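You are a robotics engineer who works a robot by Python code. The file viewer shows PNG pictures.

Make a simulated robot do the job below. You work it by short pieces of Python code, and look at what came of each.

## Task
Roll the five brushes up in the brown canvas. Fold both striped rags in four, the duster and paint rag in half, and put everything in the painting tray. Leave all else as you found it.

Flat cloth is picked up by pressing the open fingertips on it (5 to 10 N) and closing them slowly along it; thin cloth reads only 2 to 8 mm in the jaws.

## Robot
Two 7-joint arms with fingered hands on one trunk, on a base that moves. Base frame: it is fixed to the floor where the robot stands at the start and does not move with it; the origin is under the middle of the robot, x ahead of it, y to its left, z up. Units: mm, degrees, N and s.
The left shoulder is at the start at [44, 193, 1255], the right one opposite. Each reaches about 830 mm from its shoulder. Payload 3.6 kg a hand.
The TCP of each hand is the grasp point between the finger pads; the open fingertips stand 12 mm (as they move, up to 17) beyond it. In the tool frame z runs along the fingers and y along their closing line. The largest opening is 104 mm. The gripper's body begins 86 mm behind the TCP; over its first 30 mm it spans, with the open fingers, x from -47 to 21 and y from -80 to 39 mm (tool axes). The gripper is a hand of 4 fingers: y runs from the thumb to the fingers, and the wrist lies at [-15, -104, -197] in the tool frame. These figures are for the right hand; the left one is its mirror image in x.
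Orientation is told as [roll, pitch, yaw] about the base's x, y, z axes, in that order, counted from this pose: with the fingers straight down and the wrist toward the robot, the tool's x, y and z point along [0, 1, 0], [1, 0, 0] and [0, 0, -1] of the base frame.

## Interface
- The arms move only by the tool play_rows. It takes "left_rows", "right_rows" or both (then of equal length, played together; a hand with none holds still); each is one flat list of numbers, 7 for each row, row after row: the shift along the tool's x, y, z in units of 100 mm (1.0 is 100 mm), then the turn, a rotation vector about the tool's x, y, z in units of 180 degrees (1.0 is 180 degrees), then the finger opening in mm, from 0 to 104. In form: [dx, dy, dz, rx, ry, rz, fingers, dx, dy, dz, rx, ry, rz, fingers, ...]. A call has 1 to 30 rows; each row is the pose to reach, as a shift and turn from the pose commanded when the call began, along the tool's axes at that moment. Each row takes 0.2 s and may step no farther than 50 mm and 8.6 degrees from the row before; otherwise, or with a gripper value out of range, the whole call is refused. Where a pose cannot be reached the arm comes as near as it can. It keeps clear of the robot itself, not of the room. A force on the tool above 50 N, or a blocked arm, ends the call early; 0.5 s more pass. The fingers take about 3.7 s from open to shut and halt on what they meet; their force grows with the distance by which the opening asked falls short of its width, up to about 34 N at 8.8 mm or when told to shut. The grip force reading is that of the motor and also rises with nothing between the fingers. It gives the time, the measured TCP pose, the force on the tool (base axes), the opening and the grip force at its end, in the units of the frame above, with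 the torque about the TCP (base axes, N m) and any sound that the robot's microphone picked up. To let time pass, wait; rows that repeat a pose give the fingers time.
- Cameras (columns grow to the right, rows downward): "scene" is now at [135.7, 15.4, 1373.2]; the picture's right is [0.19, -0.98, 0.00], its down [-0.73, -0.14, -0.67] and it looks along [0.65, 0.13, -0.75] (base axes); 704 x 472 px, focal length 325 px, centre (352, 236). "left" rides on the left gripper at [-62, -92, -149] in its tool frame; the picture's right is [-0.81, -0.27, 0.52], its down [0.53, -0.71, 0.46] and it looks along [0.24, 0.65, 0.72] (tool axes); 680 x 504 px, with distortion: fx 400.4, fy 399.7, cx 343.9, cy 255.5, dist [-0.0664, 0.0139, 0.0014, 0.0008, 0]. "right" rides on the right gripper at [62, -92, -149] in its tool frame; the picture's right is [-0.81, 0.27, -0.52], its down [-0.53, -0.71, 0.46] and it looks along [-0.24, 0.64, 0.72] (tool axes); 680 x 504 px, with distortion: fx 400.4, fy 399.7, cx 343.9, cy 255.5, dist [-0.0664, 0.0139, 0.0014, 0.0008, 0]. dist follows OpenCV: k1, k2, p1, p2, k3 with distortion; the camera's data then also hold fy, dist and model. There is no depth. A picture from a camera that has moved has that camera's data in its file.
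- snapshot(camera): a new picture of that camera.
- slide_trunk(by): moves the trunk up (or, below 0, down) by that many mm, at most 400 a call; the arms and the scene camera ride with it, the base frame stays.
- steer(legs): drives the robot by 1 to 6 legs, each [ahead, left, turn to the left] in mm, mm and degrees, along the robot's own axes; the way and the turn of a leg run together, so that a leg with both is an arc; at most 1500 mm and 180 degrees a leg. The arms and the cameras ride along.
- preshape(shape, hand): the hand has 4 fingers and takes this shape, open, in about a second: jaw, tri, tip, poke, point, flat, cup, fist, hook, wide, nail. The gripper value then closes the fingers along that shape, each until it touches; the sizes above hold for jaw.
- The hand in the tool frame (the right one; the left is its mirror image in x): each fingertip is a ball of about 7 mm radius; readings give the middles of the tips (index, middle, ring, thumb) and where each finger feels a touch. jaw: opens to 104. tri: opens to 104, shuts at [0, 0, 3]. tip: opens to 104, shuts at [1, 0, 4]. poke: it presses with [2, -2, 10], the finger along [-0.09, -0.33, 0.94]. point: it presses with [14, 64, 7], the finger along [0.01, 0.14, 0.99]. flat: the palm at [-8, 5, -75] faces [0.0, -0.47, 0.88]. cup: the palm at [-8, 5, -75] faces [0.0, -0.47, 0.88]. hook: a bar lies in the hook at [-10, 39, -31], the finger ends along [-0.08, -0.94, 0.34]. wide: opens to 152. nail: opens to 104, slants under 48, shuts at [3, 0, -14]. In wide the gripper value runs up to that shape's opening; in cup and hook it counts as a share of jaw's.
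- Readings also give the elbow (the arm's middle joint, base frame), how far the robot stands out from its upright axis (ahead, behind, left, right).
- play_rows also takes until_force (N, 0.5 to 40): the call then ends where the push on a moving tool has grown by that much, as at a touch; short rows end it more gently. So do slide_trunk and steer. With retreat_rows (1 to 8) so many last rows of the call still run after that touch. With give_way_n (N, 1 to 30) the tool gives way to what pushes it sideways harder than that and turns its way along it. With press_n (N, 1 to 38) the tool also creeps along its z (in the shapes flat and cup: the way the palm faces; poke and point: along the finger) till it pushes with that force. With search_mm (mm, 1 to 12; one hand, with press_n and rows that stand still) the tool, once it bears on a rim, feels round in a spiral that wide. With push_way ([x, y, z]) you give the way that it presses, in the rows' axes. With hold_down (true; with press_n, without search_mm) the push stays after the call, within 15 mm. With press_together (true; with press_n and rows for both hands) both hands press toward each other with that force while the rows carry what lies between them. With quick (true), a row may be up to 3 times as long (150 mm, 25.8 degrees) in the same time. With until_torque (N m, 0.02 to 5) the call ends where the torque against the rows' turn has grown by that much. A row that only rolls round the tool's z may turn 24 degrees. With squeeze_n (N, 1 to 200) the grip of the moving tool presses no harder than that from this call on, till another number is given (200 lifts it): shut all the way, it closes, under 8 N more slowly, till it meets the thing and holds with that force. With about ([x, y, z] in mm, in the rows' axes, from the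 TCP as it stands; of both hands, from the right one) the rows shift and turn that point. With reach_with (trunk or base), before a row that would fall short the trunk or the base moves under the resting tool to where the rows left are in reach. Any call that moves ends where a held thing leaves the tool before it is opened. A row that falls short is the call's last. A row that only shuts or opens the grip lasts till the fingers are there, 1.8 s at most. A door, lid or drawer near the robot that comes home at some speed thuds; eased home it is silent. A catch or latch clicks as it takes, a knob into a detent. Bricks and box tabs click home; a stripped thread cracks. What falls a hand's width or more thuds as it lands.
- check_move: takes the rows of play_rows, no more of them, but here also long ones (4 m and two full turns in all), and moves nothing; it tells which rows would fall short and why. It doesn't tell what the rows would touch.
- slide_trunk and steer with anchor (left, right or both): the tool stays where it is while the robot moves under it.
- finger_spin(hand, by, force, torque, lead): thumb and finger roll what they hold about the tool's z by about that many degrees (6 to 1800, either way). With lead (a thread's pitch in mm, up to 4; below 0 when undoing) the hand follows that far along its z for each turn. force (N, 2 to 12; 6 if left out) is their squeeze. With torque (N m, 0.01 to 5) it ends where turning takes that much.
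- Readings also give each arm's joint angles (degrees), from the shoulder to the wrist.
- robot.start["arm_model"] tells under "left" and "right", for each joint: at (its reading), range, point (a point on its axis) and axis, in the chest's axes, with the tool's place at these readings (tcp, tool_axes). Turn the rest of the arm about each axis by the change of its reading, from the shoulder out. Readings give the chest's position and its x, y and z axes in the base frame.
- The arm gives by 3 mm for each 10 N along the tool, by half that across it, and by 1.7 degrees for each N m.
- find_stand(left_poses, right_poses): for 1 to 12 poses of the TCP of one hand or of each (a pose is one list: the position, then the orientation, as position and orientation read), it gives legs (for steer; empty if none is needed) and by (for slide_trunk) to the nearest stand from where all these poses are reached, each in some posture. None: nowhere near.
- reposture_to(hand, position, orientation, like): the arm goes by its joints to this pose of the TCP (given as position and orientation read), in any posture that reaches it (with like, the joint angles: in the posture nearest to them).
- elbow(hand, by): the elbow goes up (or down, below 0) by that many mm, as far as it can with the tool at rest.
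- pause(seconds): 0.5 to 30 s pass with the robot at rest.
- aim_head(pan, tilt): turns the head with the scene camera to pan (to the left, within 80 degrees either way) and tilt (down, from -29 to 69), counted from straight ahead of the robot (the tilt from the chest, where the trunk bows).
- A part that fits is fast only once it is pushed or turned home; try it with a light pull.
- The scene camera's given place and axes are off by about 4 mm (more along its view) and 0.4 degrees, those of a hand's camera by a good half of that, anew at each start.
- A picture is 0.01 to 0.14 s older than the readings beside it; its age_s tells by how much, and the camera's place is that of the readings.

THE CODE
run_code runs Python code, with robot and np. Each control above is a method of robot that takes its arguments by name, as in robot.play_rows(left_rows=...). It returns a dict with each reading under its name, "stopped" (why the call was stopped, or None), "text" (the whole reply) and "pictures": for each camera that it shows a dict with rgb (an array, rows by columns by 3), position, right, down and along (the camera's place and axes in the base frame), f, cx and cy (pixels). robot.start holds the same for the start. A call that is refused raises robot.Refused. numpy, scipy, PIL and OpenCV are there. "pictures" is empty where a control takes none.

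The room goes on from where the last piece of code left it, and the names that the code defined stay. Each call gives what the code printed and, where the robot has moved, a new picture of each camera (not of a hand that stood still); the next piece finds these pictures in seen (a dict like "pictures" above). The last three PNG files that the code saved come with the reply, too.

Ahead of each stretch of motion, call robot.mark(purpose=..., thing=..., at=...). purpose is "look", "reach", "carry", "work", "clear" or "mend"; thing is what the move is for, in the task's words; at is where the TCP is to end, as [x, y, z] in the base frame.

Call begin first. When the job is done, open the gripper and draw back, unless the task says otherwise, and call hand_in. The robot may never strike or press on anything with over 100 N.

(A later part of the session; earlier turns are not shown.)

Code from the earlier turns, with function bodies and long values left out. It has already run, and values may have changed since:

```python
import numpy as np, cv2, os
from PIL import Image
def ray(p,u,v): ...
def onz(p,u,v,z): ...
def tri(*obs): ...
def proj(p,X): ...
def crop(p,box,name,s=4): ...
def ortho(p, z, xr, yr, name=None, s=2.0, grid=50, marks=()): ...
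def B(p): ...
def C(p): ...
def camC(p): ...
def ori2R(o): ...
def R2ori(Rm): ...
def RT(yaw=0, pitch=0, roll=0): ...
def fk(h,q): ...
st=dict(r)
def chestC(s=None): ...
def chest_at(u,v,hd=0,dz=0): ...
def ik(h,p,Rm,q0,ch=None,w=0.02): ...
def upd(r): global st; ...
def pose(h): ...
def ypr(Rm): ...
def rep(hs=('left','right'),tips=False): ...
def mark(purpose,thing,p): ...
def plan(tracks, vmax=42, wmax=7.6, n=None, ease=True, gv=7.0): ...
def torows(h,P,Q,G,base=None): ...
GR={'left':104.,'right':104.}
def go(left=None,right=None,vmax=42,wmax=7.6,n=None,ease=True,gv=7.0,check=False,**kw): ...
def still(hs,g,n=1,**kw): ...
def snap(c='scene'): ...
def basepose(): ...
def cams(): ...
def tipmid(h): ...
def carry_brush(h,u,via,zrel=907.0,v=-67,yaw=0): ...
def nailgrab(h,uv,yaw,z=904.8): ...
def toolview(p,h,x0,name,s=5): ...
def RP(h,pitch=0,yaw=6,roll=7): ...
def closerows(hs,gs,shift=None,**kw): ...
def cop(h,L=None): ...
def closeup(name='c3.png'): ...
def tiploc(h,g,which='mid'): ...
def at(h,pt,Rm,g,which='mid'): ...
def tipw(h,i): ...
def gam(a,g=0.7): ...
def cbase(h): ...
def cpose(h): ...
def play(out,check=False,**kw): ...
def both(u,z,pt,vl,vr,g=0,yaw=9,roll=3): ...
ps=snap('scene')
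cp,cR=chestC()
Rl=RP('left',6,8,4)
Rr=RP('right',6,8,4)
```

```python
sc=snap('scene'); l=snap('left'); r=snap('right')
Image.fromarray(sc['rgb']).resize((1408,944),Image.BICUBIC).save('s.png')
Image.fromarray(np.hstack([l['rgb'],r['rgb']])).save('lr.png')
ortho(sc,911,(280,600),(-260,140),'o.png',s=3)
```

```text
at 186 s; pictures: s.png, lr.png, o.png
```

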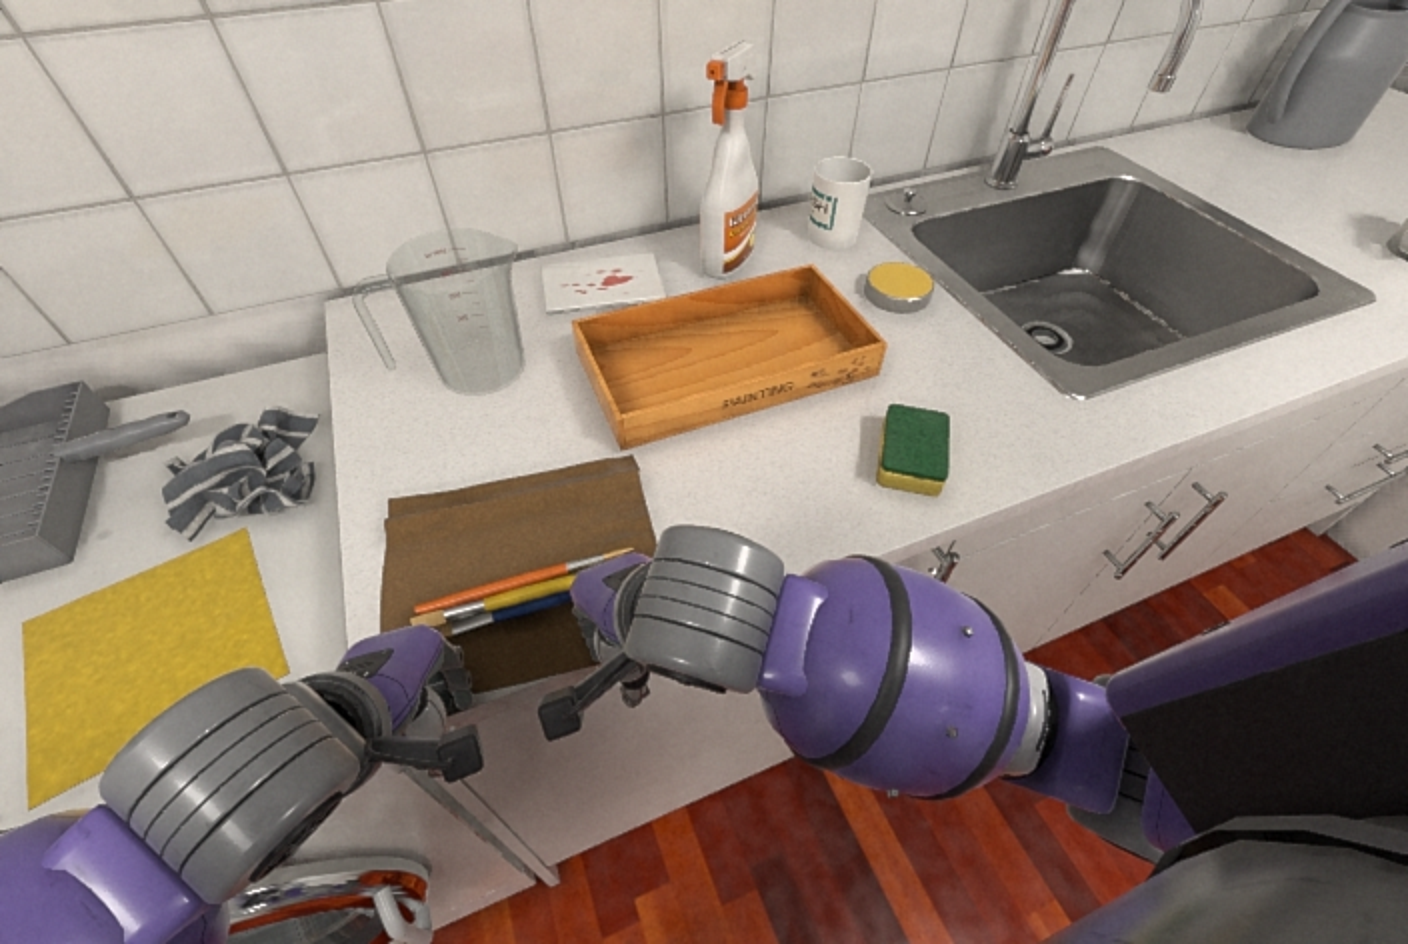

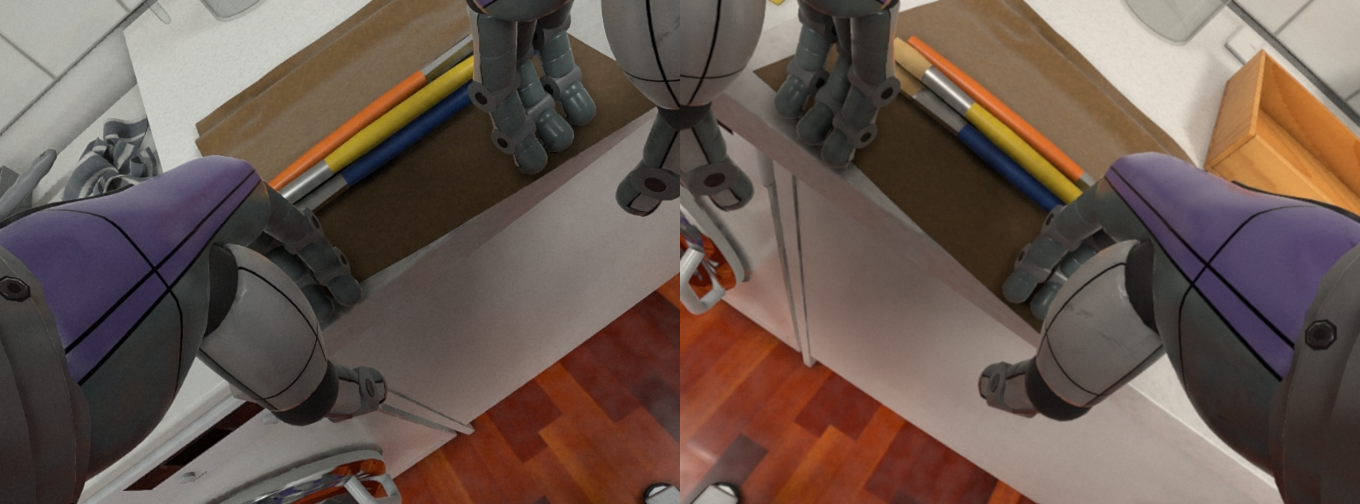

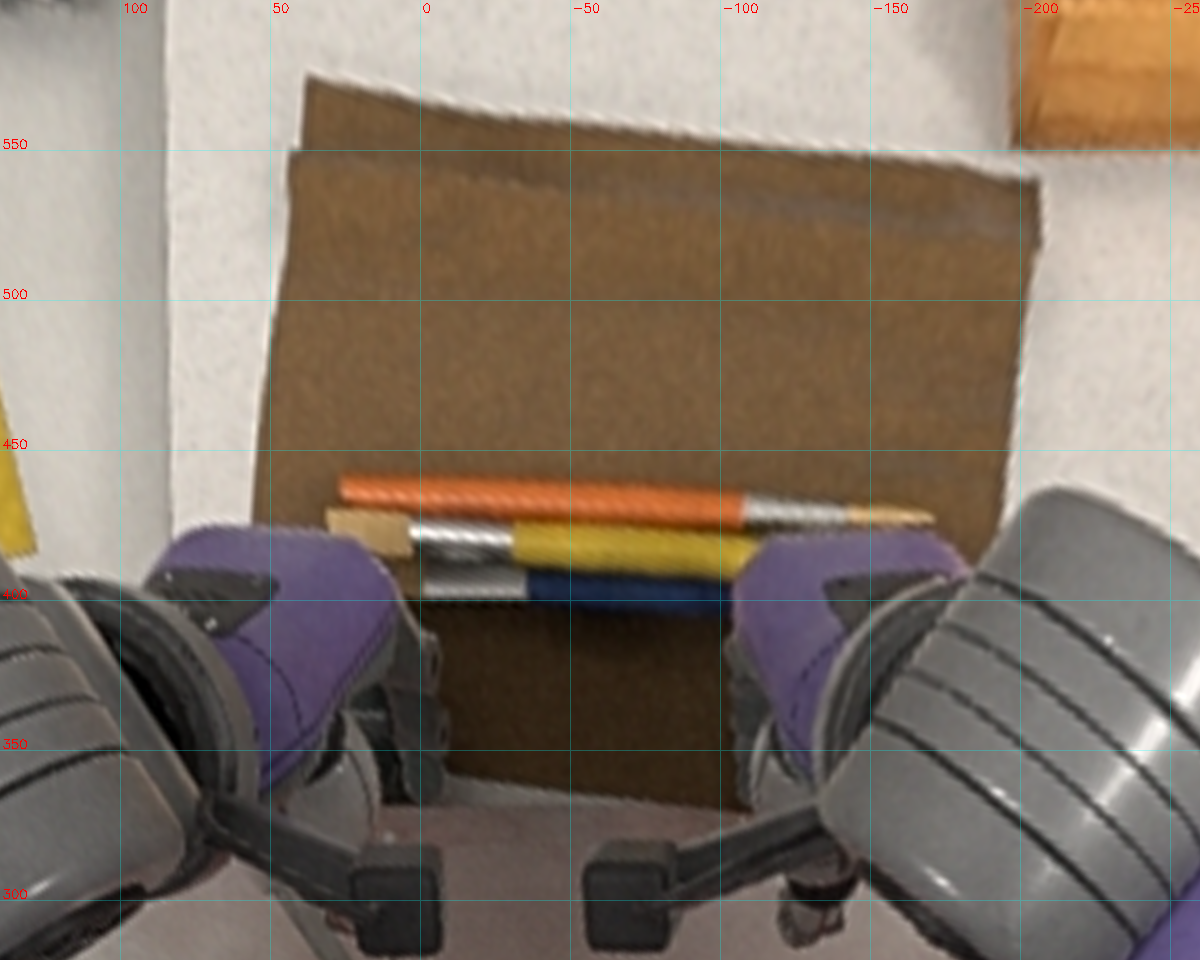

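```python
a=ortho(l,911,(290,450),(-220,90),'ol.png',s=4,grid=20)
b=ortho(r,911,(290,450),(-220,90),'or.png',s=4,grid=20)
Image.fromarray(np.clip(np.vstack([a,b])*1.3,0,255).astype(np.uint8)).save('olr.png')
rep(tips=True)
for h in('left','right'):
    for yaw,roll in((0,0),(3,0),(0,3),(4,-4),(4,4)):
        Rm=RP(h,-45,yaw,roll)
        print(h,yaw,roll,[(Rm@tiploc(h,20,w)).round(1).tolist() for w in('index','mid','ring','thumb')])
```

```text
t 185.6 stopped: None
  left [310.3   2.8 924.6] ypr [-7.8  5.6 -4.6] w 32.9 gf 0.1 F [ 1.  -0.6  3.9] q [23, 39, -50, 134, 14, -86, 56] elb [  97.  293. 1064.]
    tips [[-6.0, 23.8, 3.7], [11.3, 24.0, 4.6], [28.3, 24.5, -0.4], [0.3, -24.8, 2.6]] -> [[332.6, -6.6, 919.1], [334.9, 10.4, 916.8], [338.1, 27.5, 920.3], [285.6, 6.3, 924.4]] {'left_touch': [None, [15.4, 22.4, 10.9], None, None]}
  right [ 310.2 -125.   925.4] ypr [8.  5.9 4.7] w 31.8 gf 0.1 F [0.4 0.1 0.9] q [19, 28, -46, 132, 8, -92, 49] elb [  86. -397. 1030.]
    tips [[5.5, 24.6, 3.6], [-10.6, 22.4, 2.8], [-27.1, 24.4, -0.5], [0.1, -23.1, 3.4]] -> [[333.3, -115.9, 919.8], [333.3, -132.2, 919.5], [337.8, -148.5, 921.2], [287.0, -127.9, 924.4]] {}
  extra {"left joints allow a turn about the tool's z of": [250.0, -40.0], "right joints allow a turn about the tool's z of": [40.0, -250.0]}
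left 0 0 [[14.8, -6.0, 9.2], [14.8, 11.0, 9.2], [12.0, 27.5, 12.0], [-10.4, 0.0, -14.4]]
left 3 0 [[14.6, -6.9, 9.0], [15.2, 10.1, 9.6], [13.0, 26.6, 13.0], [-10.4, 0.9, -14.3]]
left 0 3 [[14.6, -6.2, 9.4], [15.3, 10.8, 8.8], [13.0, 27.5, 11.0], [-10.4, -0.1, -14.4]]
left 4 -4 [[14.8, -6.9, 8.6], [14.8, 10.0, 10.3], [12.0, 26.2, 14.7], [-10.4, 1.4, -14.3]]
left 4 4 [[14.2, -7.4, 9.2], [15.9, 9.5, 9.2], [14.7, 26.2, 12.0], [-10.4, 1.0, -14.3]]
right 0 0 [[14.8, 6.0, 9.2], [14.8, -11.0, 9.2], [12.0, -27.5, 12.0], [-10.4, 0.0, -14.4]]
right 3 0 [[14.6, 6.9, 9.0], [15.2, -10.1, 9.6], [13.0, -26.6, 13.0], [-10.4, -0.9, -14.3]]
right 0 3 [[14.6, 6.2, 9.4], [15.3, -10.8, 8.8], [13.0, -27.5, 11.0], [-10.4, 0.1, -14.4]]
right 4 -4 [[14.8, 6.9, 8.6], [14.8, -10.0, 10.3], [12.0, -26.2, 14.7], [-10.4, -1.4, -14.3]]
right 4 4 [[14.2, 7.4, 9.2], [15.9, -9.5, 9.2], [14.7, -26.2, 12.0], [-10.4, -1.0, -14.3]]
at 186 s; pictures: ol.png, or.png, olr.png
```

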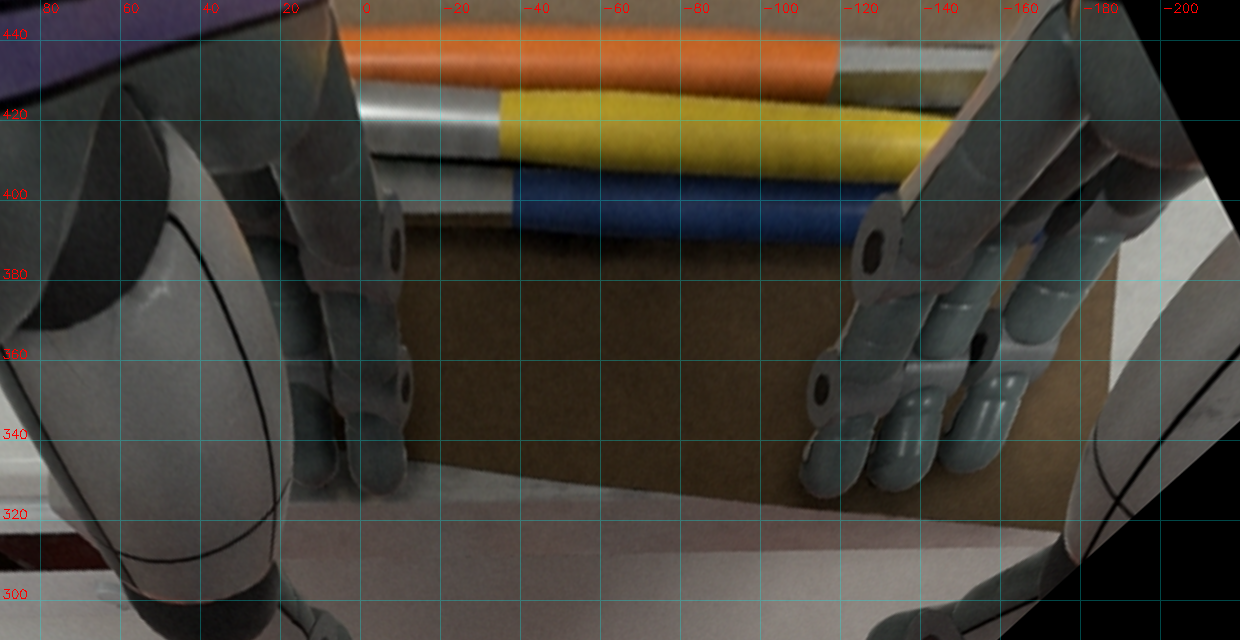

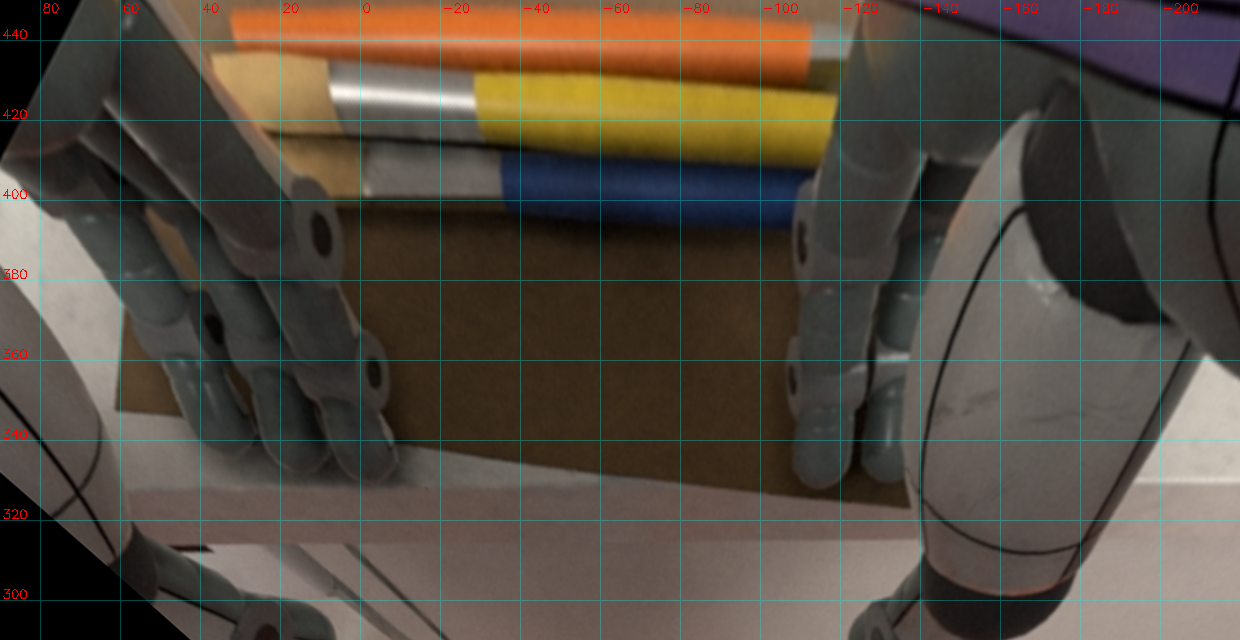

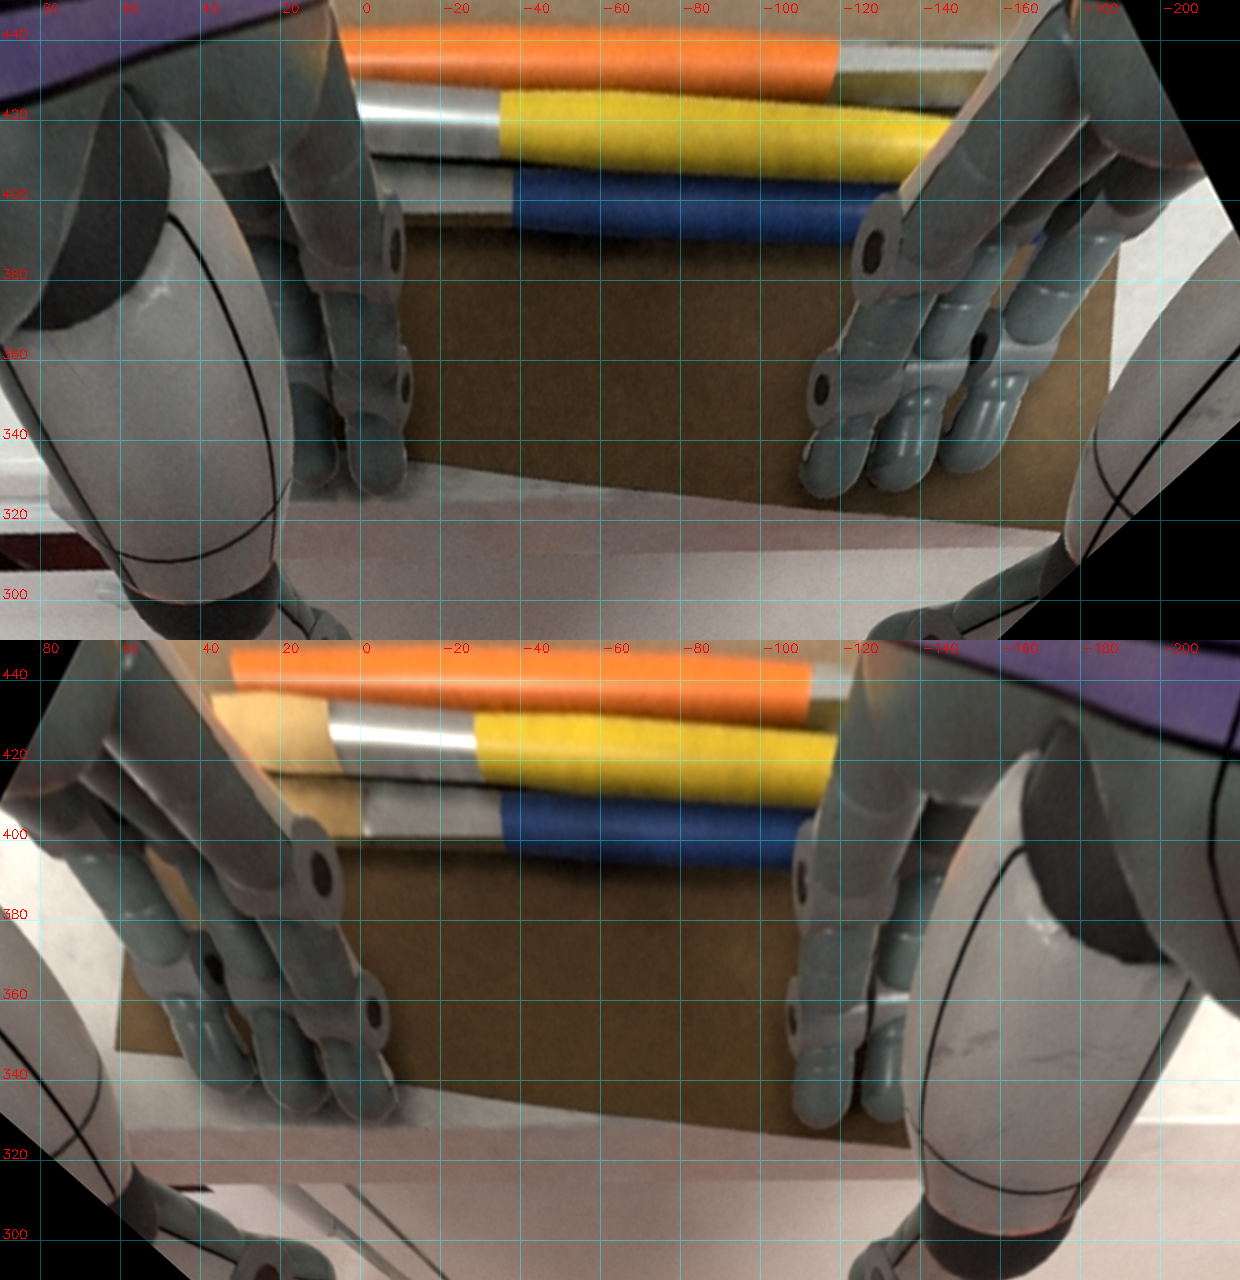

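```python
def edgepose(h,g,v,zf=918.7,ut=318,pitch=-45,yaw=3,roll=3):
    Rm=RP(h,pitch,yaw,roll)
    th=Rm@tiploc(h,g,'thumb');fg=Rm@tiploc(h,g,'fing')
    return (np.array([ut-th[0],v,zf-fg[2]]),Rm,g)
L1=at('left',(341,18,927),RP('left',-5,6,4),38);R1=at('right',(335,-140,927),RP('right',-5,6,4),36)
L2=edgepose('left',46,28,zf=925);R2=edgepose('right',32,-155,zf=925,ut=308)
L3=edgepose('left',46,28,zf=920.5);R3=edgepose('right',16,-155,zf=920.5)
print(L3[0],R3[0])
go(left=[L1,L2,L3],right=[R1,R2,R3],check=True)
for h,w in(('left',L3),('right',R3)): print(ik(h,w[0],w[1],np.array(st[h+'_joint angles']),chestC()))
```

```text
[337.56543778  28.         902.14829339] [ 326.97337204 -155.          912.74035913]
11 rows; every row is in reach
left fingertips at the last pose, as now bent (base frame): [[333.0, 128.0, 917.0], [329.0, 145.0, 917.0], [322.0, 161.0, 920.0], [297.0, 126.0, 883.0]]
right fingertips at the last pose, as now bent (base frame): [[375.0, -36.0, 926.0], [380.0, -52.0, 926.0], [384.0, -67.0, 929.0], [345.0, -54.0, 893.0]]
(array([ 15.,  46., -76., 117., -70., -70., 104.]), 0.0, array([  48.,  318., 1072.]))
(array([ 12.,  41., -74., 119., -71., -70.,  97.]), 0.0, array([  39., -454., 1055.]))
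at 186 s; pictures: scene
```

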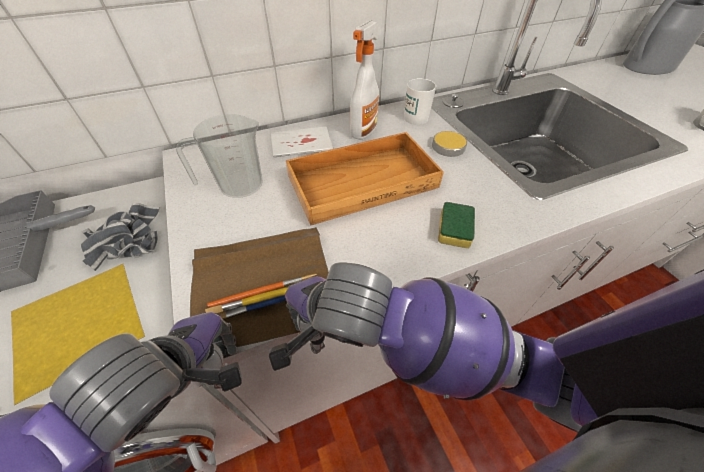

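```python
mark('reach','brown canvas',L3[0])
go(left=[L1,L2,L3],right=[R1,R2,R3],gv=5)
rep(tips=True)
closeup()
```

```text
t 188.7 stopped: None
  left [336.1  28.3 903.2] ypr [ -4.2 -44.6  -0.2] w 44.4 gf 0.0 F [0.9 0.2 0.2] q [-2, 40, -55, 118, -75, -55, 98] elb [ -18.  296. 1055.]
    tips [[-6.3, 29.8, 3.6], [11.0, 30.3, 4.0], [28.1, 30.2, 0.7], [-0.3, -29.8, 2.7]] -> [[359.3, 20.2, 921.6], [361.2, 37.4, 921.6], [360.2, 54.7, 923.8], [316.8, 29.4, 880.4]] {}
  right [ 326.4 -155.1  911.9] ypr [  3.8 -44.5   0.5] w 15.7 gf 0.1 F [ 0.2 -0.2 -0.4] q [-5, 34, -53, 119, -76, -55, 92] elb [ -32. -427. 1041.]
    tips [[5.6, 15.1, 4.0], [-11.5, 14.2, 4.4], [-28.4, 15.4, -0.4], [0.4, -15.2, 2.1]] -> [[339.5, -148.6, 919.7], [340.4, -165.6, 918.6], [339.1, -182.7, 922.8], [317.0, -155.3, 899.8]] {}
  extra {"left joints allow a turn about the tool's z of": [280.0, -20.0], "right joints allow a turn about the tool's z of": [0.0, -290.0]}
at 189 s; pictures: scene, right, left, c3.png
```

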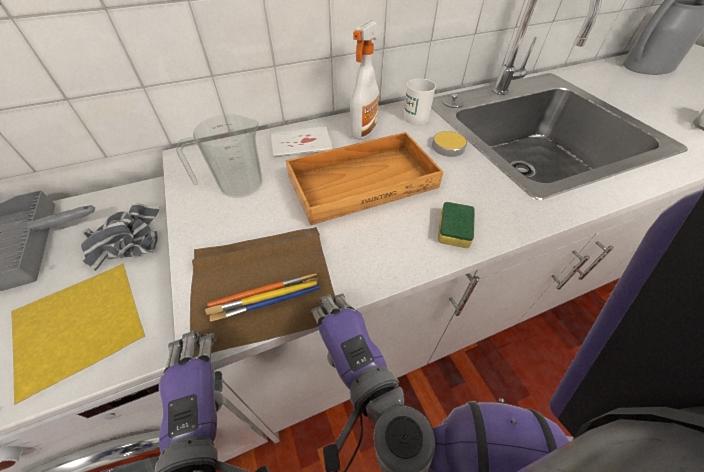

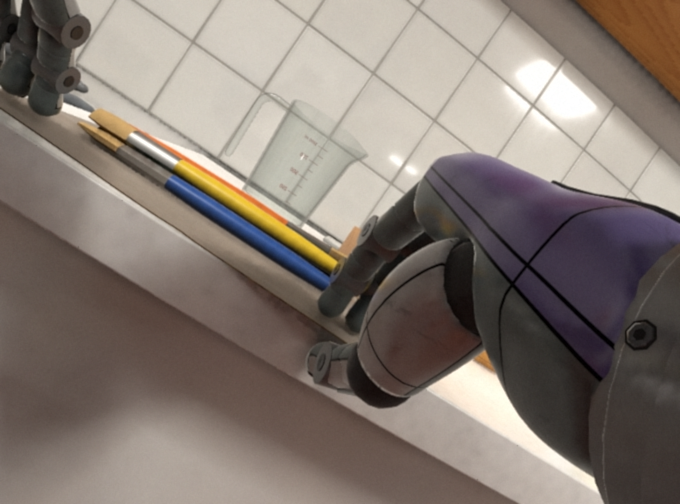

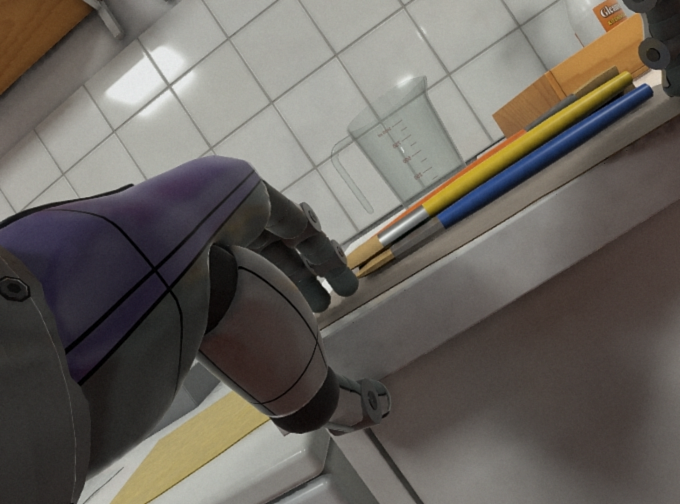

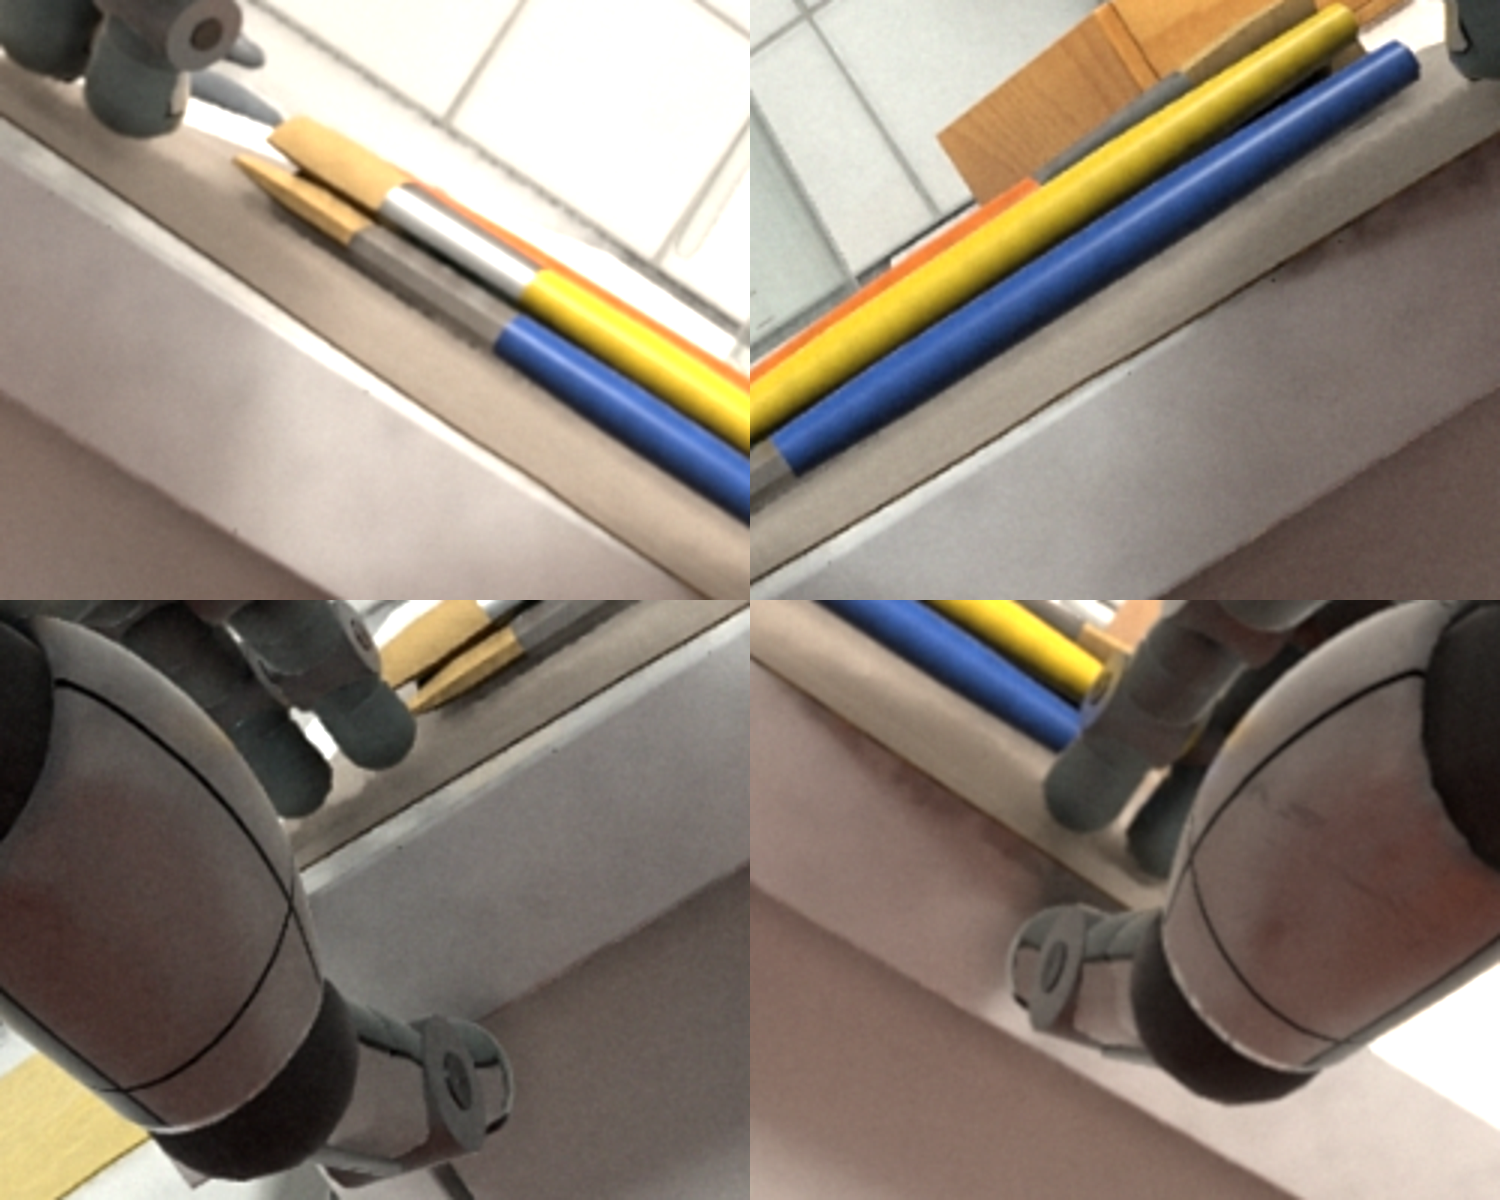

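```python
def down(h): return [float(x) for x in pose(h)[1].T@np.array([0,0,-1.])]
mark('reach','brown canvas',edgepose('left',16,28)[0])
still('left',46,2,press_n=3,push_way=down('left'))
rep(['left'],tips=True)
zf=min(tipw('left',0)[2],tipw('left',1)[2])
W=[edgepose('left',g,28,zf=zf) for g in (36,26,16)]
go(left=W,gv=4,ease=False,press_n=3,push_way=down('left'))
rep(tips=True)
closeup()
```

```text
t 189.5 stopped: None
  left [336.1  28.3 900.5] ypr [ -4.2 -44.6  -0.1] w 44.4 gf 0.1 F [0.9 0.1 0.4] q [-2, 40, -55, 117, -75, -55, 99] elb [ -17.  296. 1054.]
    tips [[-6.3, 29.8, 3.6], [11.0, 30.3, 4.0], [28.1, 30.2, 0.7], [-0.3, -29.8, 2.7]] -> [[359.3, 20.3, 918.9], [361.3, 37.5, 918.9], [360.2, 54.8, 921.2], [316.8, 29.5, 877.7]] {}
  extra {'left_mean force': [0.84, 0.43, 0.17], 'right_mean force': [0.12, -0.12, -0.29], "left joints allow a turn about the tool's z of": [280.0, -20.0]}
STOPPED stopped in row 8 (left hand): the held thing left the tool; the commanded pose is now the measured one
t 191.7 stopped: stopped in row 8 (left hand): the held thing left the tool; the commanded pose is now the measured one
  left [328.5  28.2 907. ] ypr [ -4.1 -44.7  -0.2] w 21.7 gf 4.7 F [-0.3 -0.1  3.9] q [-3, 40, -55, 119, -76, -56, 98] elb [ -22.  299. 1057.]
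    tips [[-6.1, 16.7, 4.2], [10.8, 17.5, 3.6], [28.1, 15.5, 0.7], [-0.8, -13.5, 1.6]] -> [[342.9, 21.1, 915.8], [344.3, 37.9, 916.7], [342.1, 55.4, 917.3], [320.0, 28.1, 896.4]] {'left_touch': [None, None, None, [0.0, -8.0, 5.7]]}
  right [ 326.2 -155.1  911.9] ypr [  3.8 -44.5   0.5] w 15.7 gf 0.1 F [ 0.1 -0.3 -0.3] q [-5, 34, -53, 119, -76, -55, 92] elb [ -32. -427. 1041.]
    tips [[5.6, 15.1, 4.0], [-11.5, 14.2, 4.4], [-26.6, 16.5, -0.2], [-0.5, -16.0, 3.5]] -> [[339.3, -148.6, 919.7], [340.2, -165.7, 918.6], [339.7, -180.9, 923.4], [317.3, -156.2, 898.2]] {}
  extra {"left joints allow a turn about the tool's z of": [280.0, -10.0], 'stopped in row 8 (left hand)': 'the held thing left the tool; the commanded pose is now the measured one'}
at 192 s; pictures: scene, left, c3.png
```

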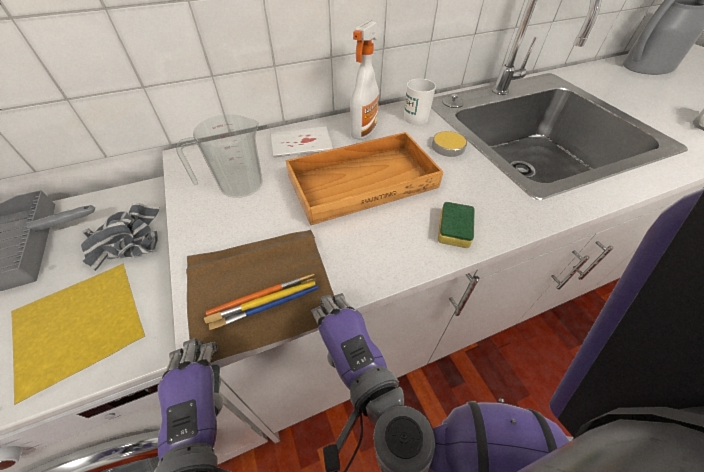

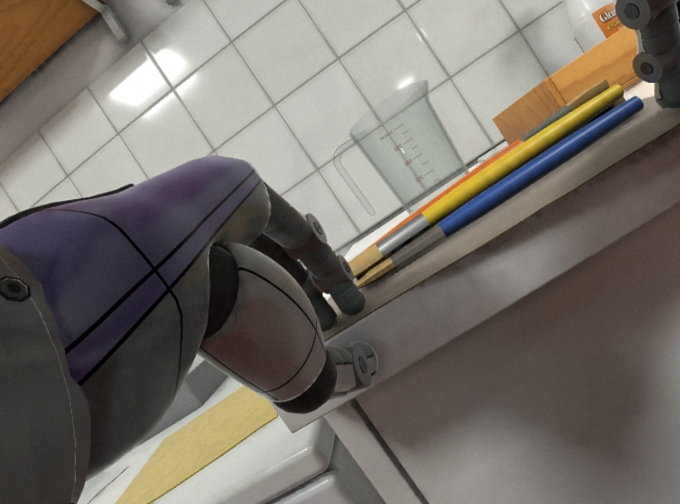

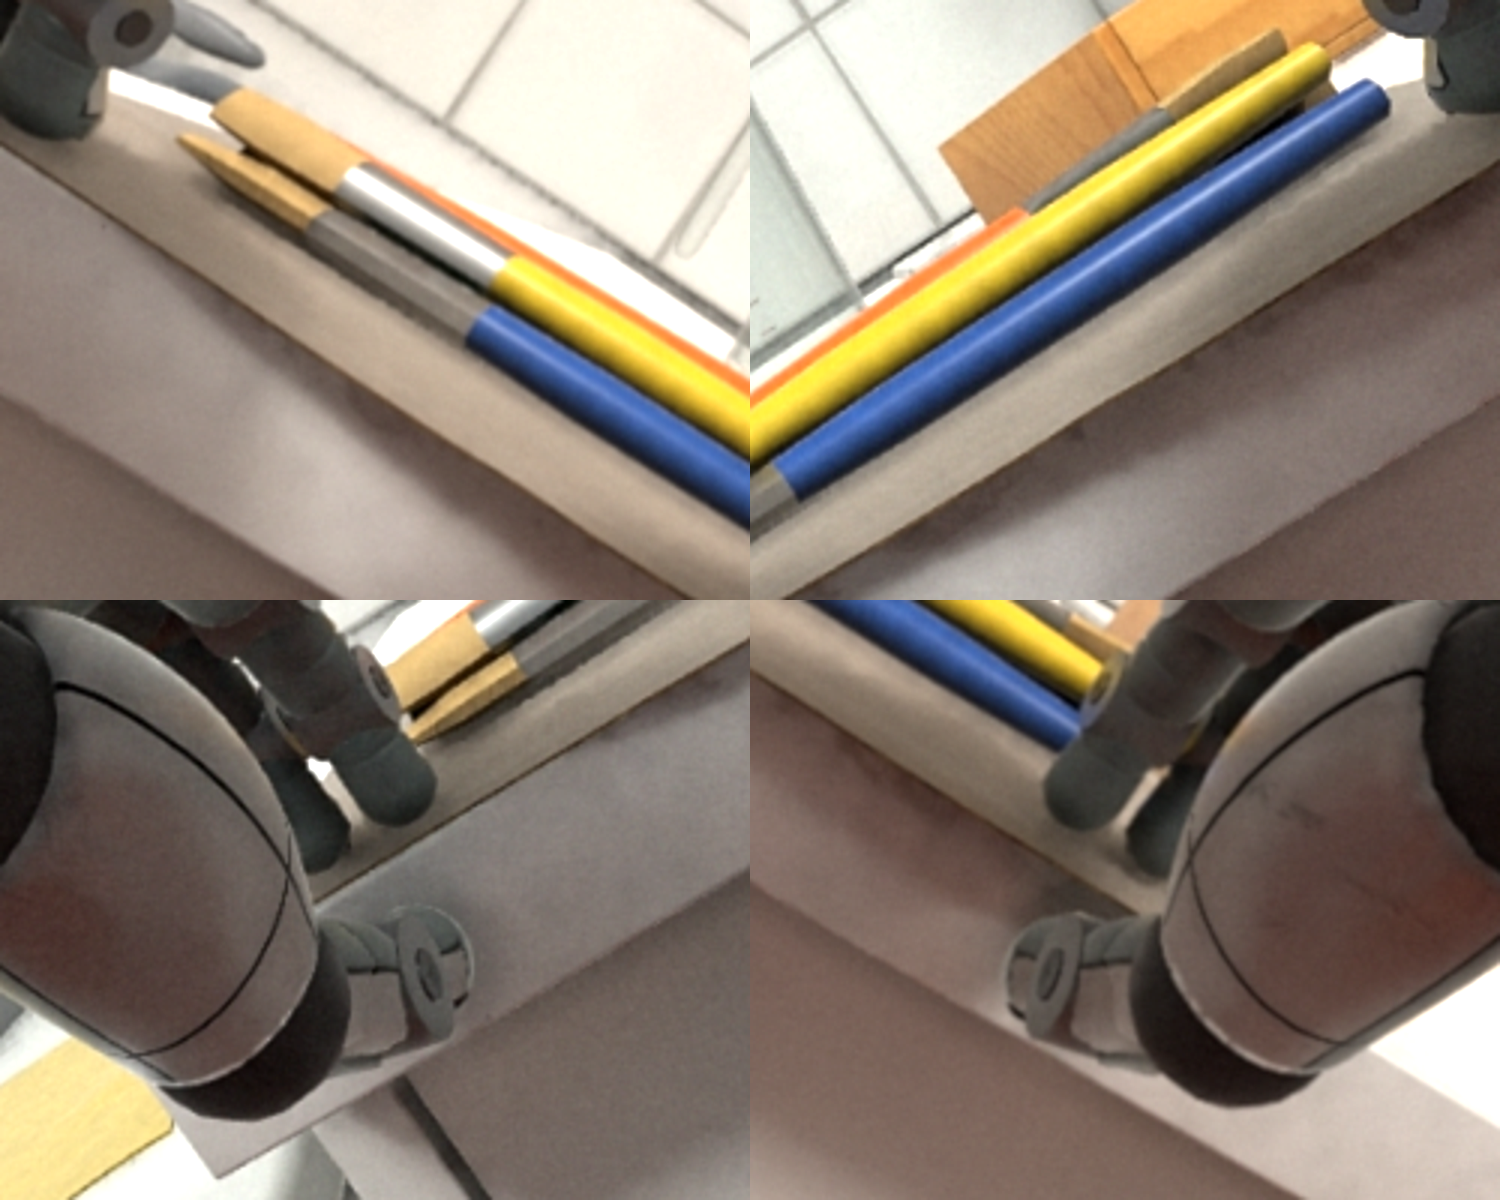

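```python
sc=snap('scene')
ortho(sc,911,(280,600),(-260,140),'o.png',s=3,grid=20)
l=snap('left');r=snap('right')
Image.fromarray(np.hstack([l['rgb'],r['rgb']])).save('lr.png')
```

```text
at 192 s; pictures: o.png, lr.png
```

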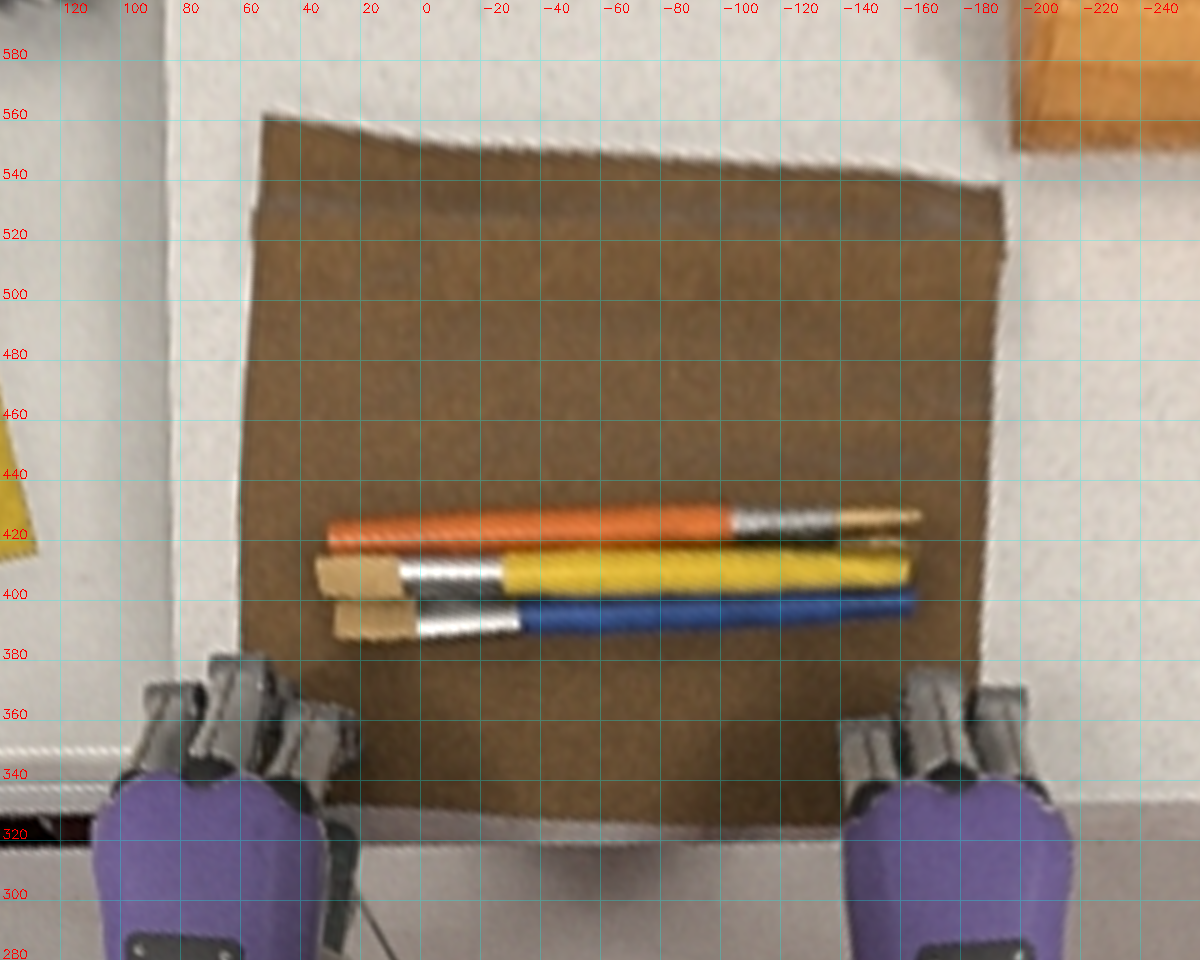

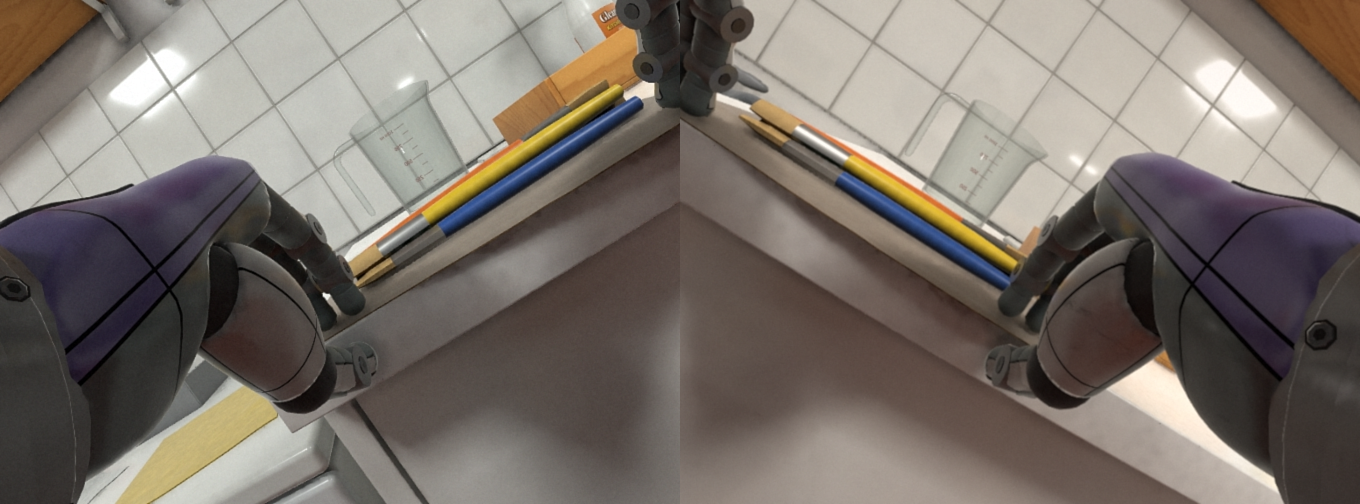

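```python
GR['left']=22
WL=[edgepose('left',22,28,zf=915.3,ut=313),edgepose('left',10,28,zf=915.5,ut=315.5),edgepose('left',0,28,zf=916.5,ut=317.5)]
WR=[edgepose('right',16,-155,zf=917.2,ut=317.5),edgepose('right',10,-155,zf=917,ut=317.5),edgepose('right',0,-155,zf=917.5,ut=318)]
mark('reach','brown canvas',WL[-1][0])
go(left=WL,right=WR,gv=3.5,vmax=4,ease=False)
still(['left','right'],0,3)
rep(tips=True)
closeup()
```

```text
t 194.6 stopped: None
  left [321.3  28.3 918.1] ypr [ -4.2 -45.   -0.1] w 0.0 gf 4.7 F [0.2 0.4 4.9] q [-4, 41, -55, 122, -76, -57, 96] elb [ -27.  303. 1060.]
    tips [[-7.6, 3.9, 5.2], [11.0, 4.5, 6.5], [26.5, 0.3, -0.3], [0.6, -5.7, 3.7]] -> [[327.2, 20.3, 917.2], [329.9, 38.7, 916.7], [323.3, 54.8, 918.5], [320.0, 29.0, 911.5]] {'left_touch': [None, None, None, [0.4, -2.1, 9.5]]}
  right [ 320.7 -155.1  915.5] ypr [  4.1 -45.    0.1] w 4.9 gf 20.2 F [-0.1  0.4  0.3] q [-6, 35, -54, 120, -77, -55, 92] elb [ -36. -428. 1042.]
    tips [[5.5, 8.8, 3.0], [-11.0, 5.9, 2.4], [-27.0, 5.0, -0.5], [0.7, -1.4, 0.4]] -> [[328.7, -149.0, 919.6], [327.4, -165.6, 918.0], [325.9, -181.8, 919.4], [320.0, -154.4, 914.2]] {}
  extra {'left_mean force': [0.13, 0.47, 4.75], 'right_mean force': [-0.18, 0.44, 0.29], "left joints allow a turn about the tool's z of": [280.0, -10.0], "right joints allow a turn about the tool's z of": [0.0, -280.0]}
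at 195 s; pictures: scene, right, left, c3.png
```

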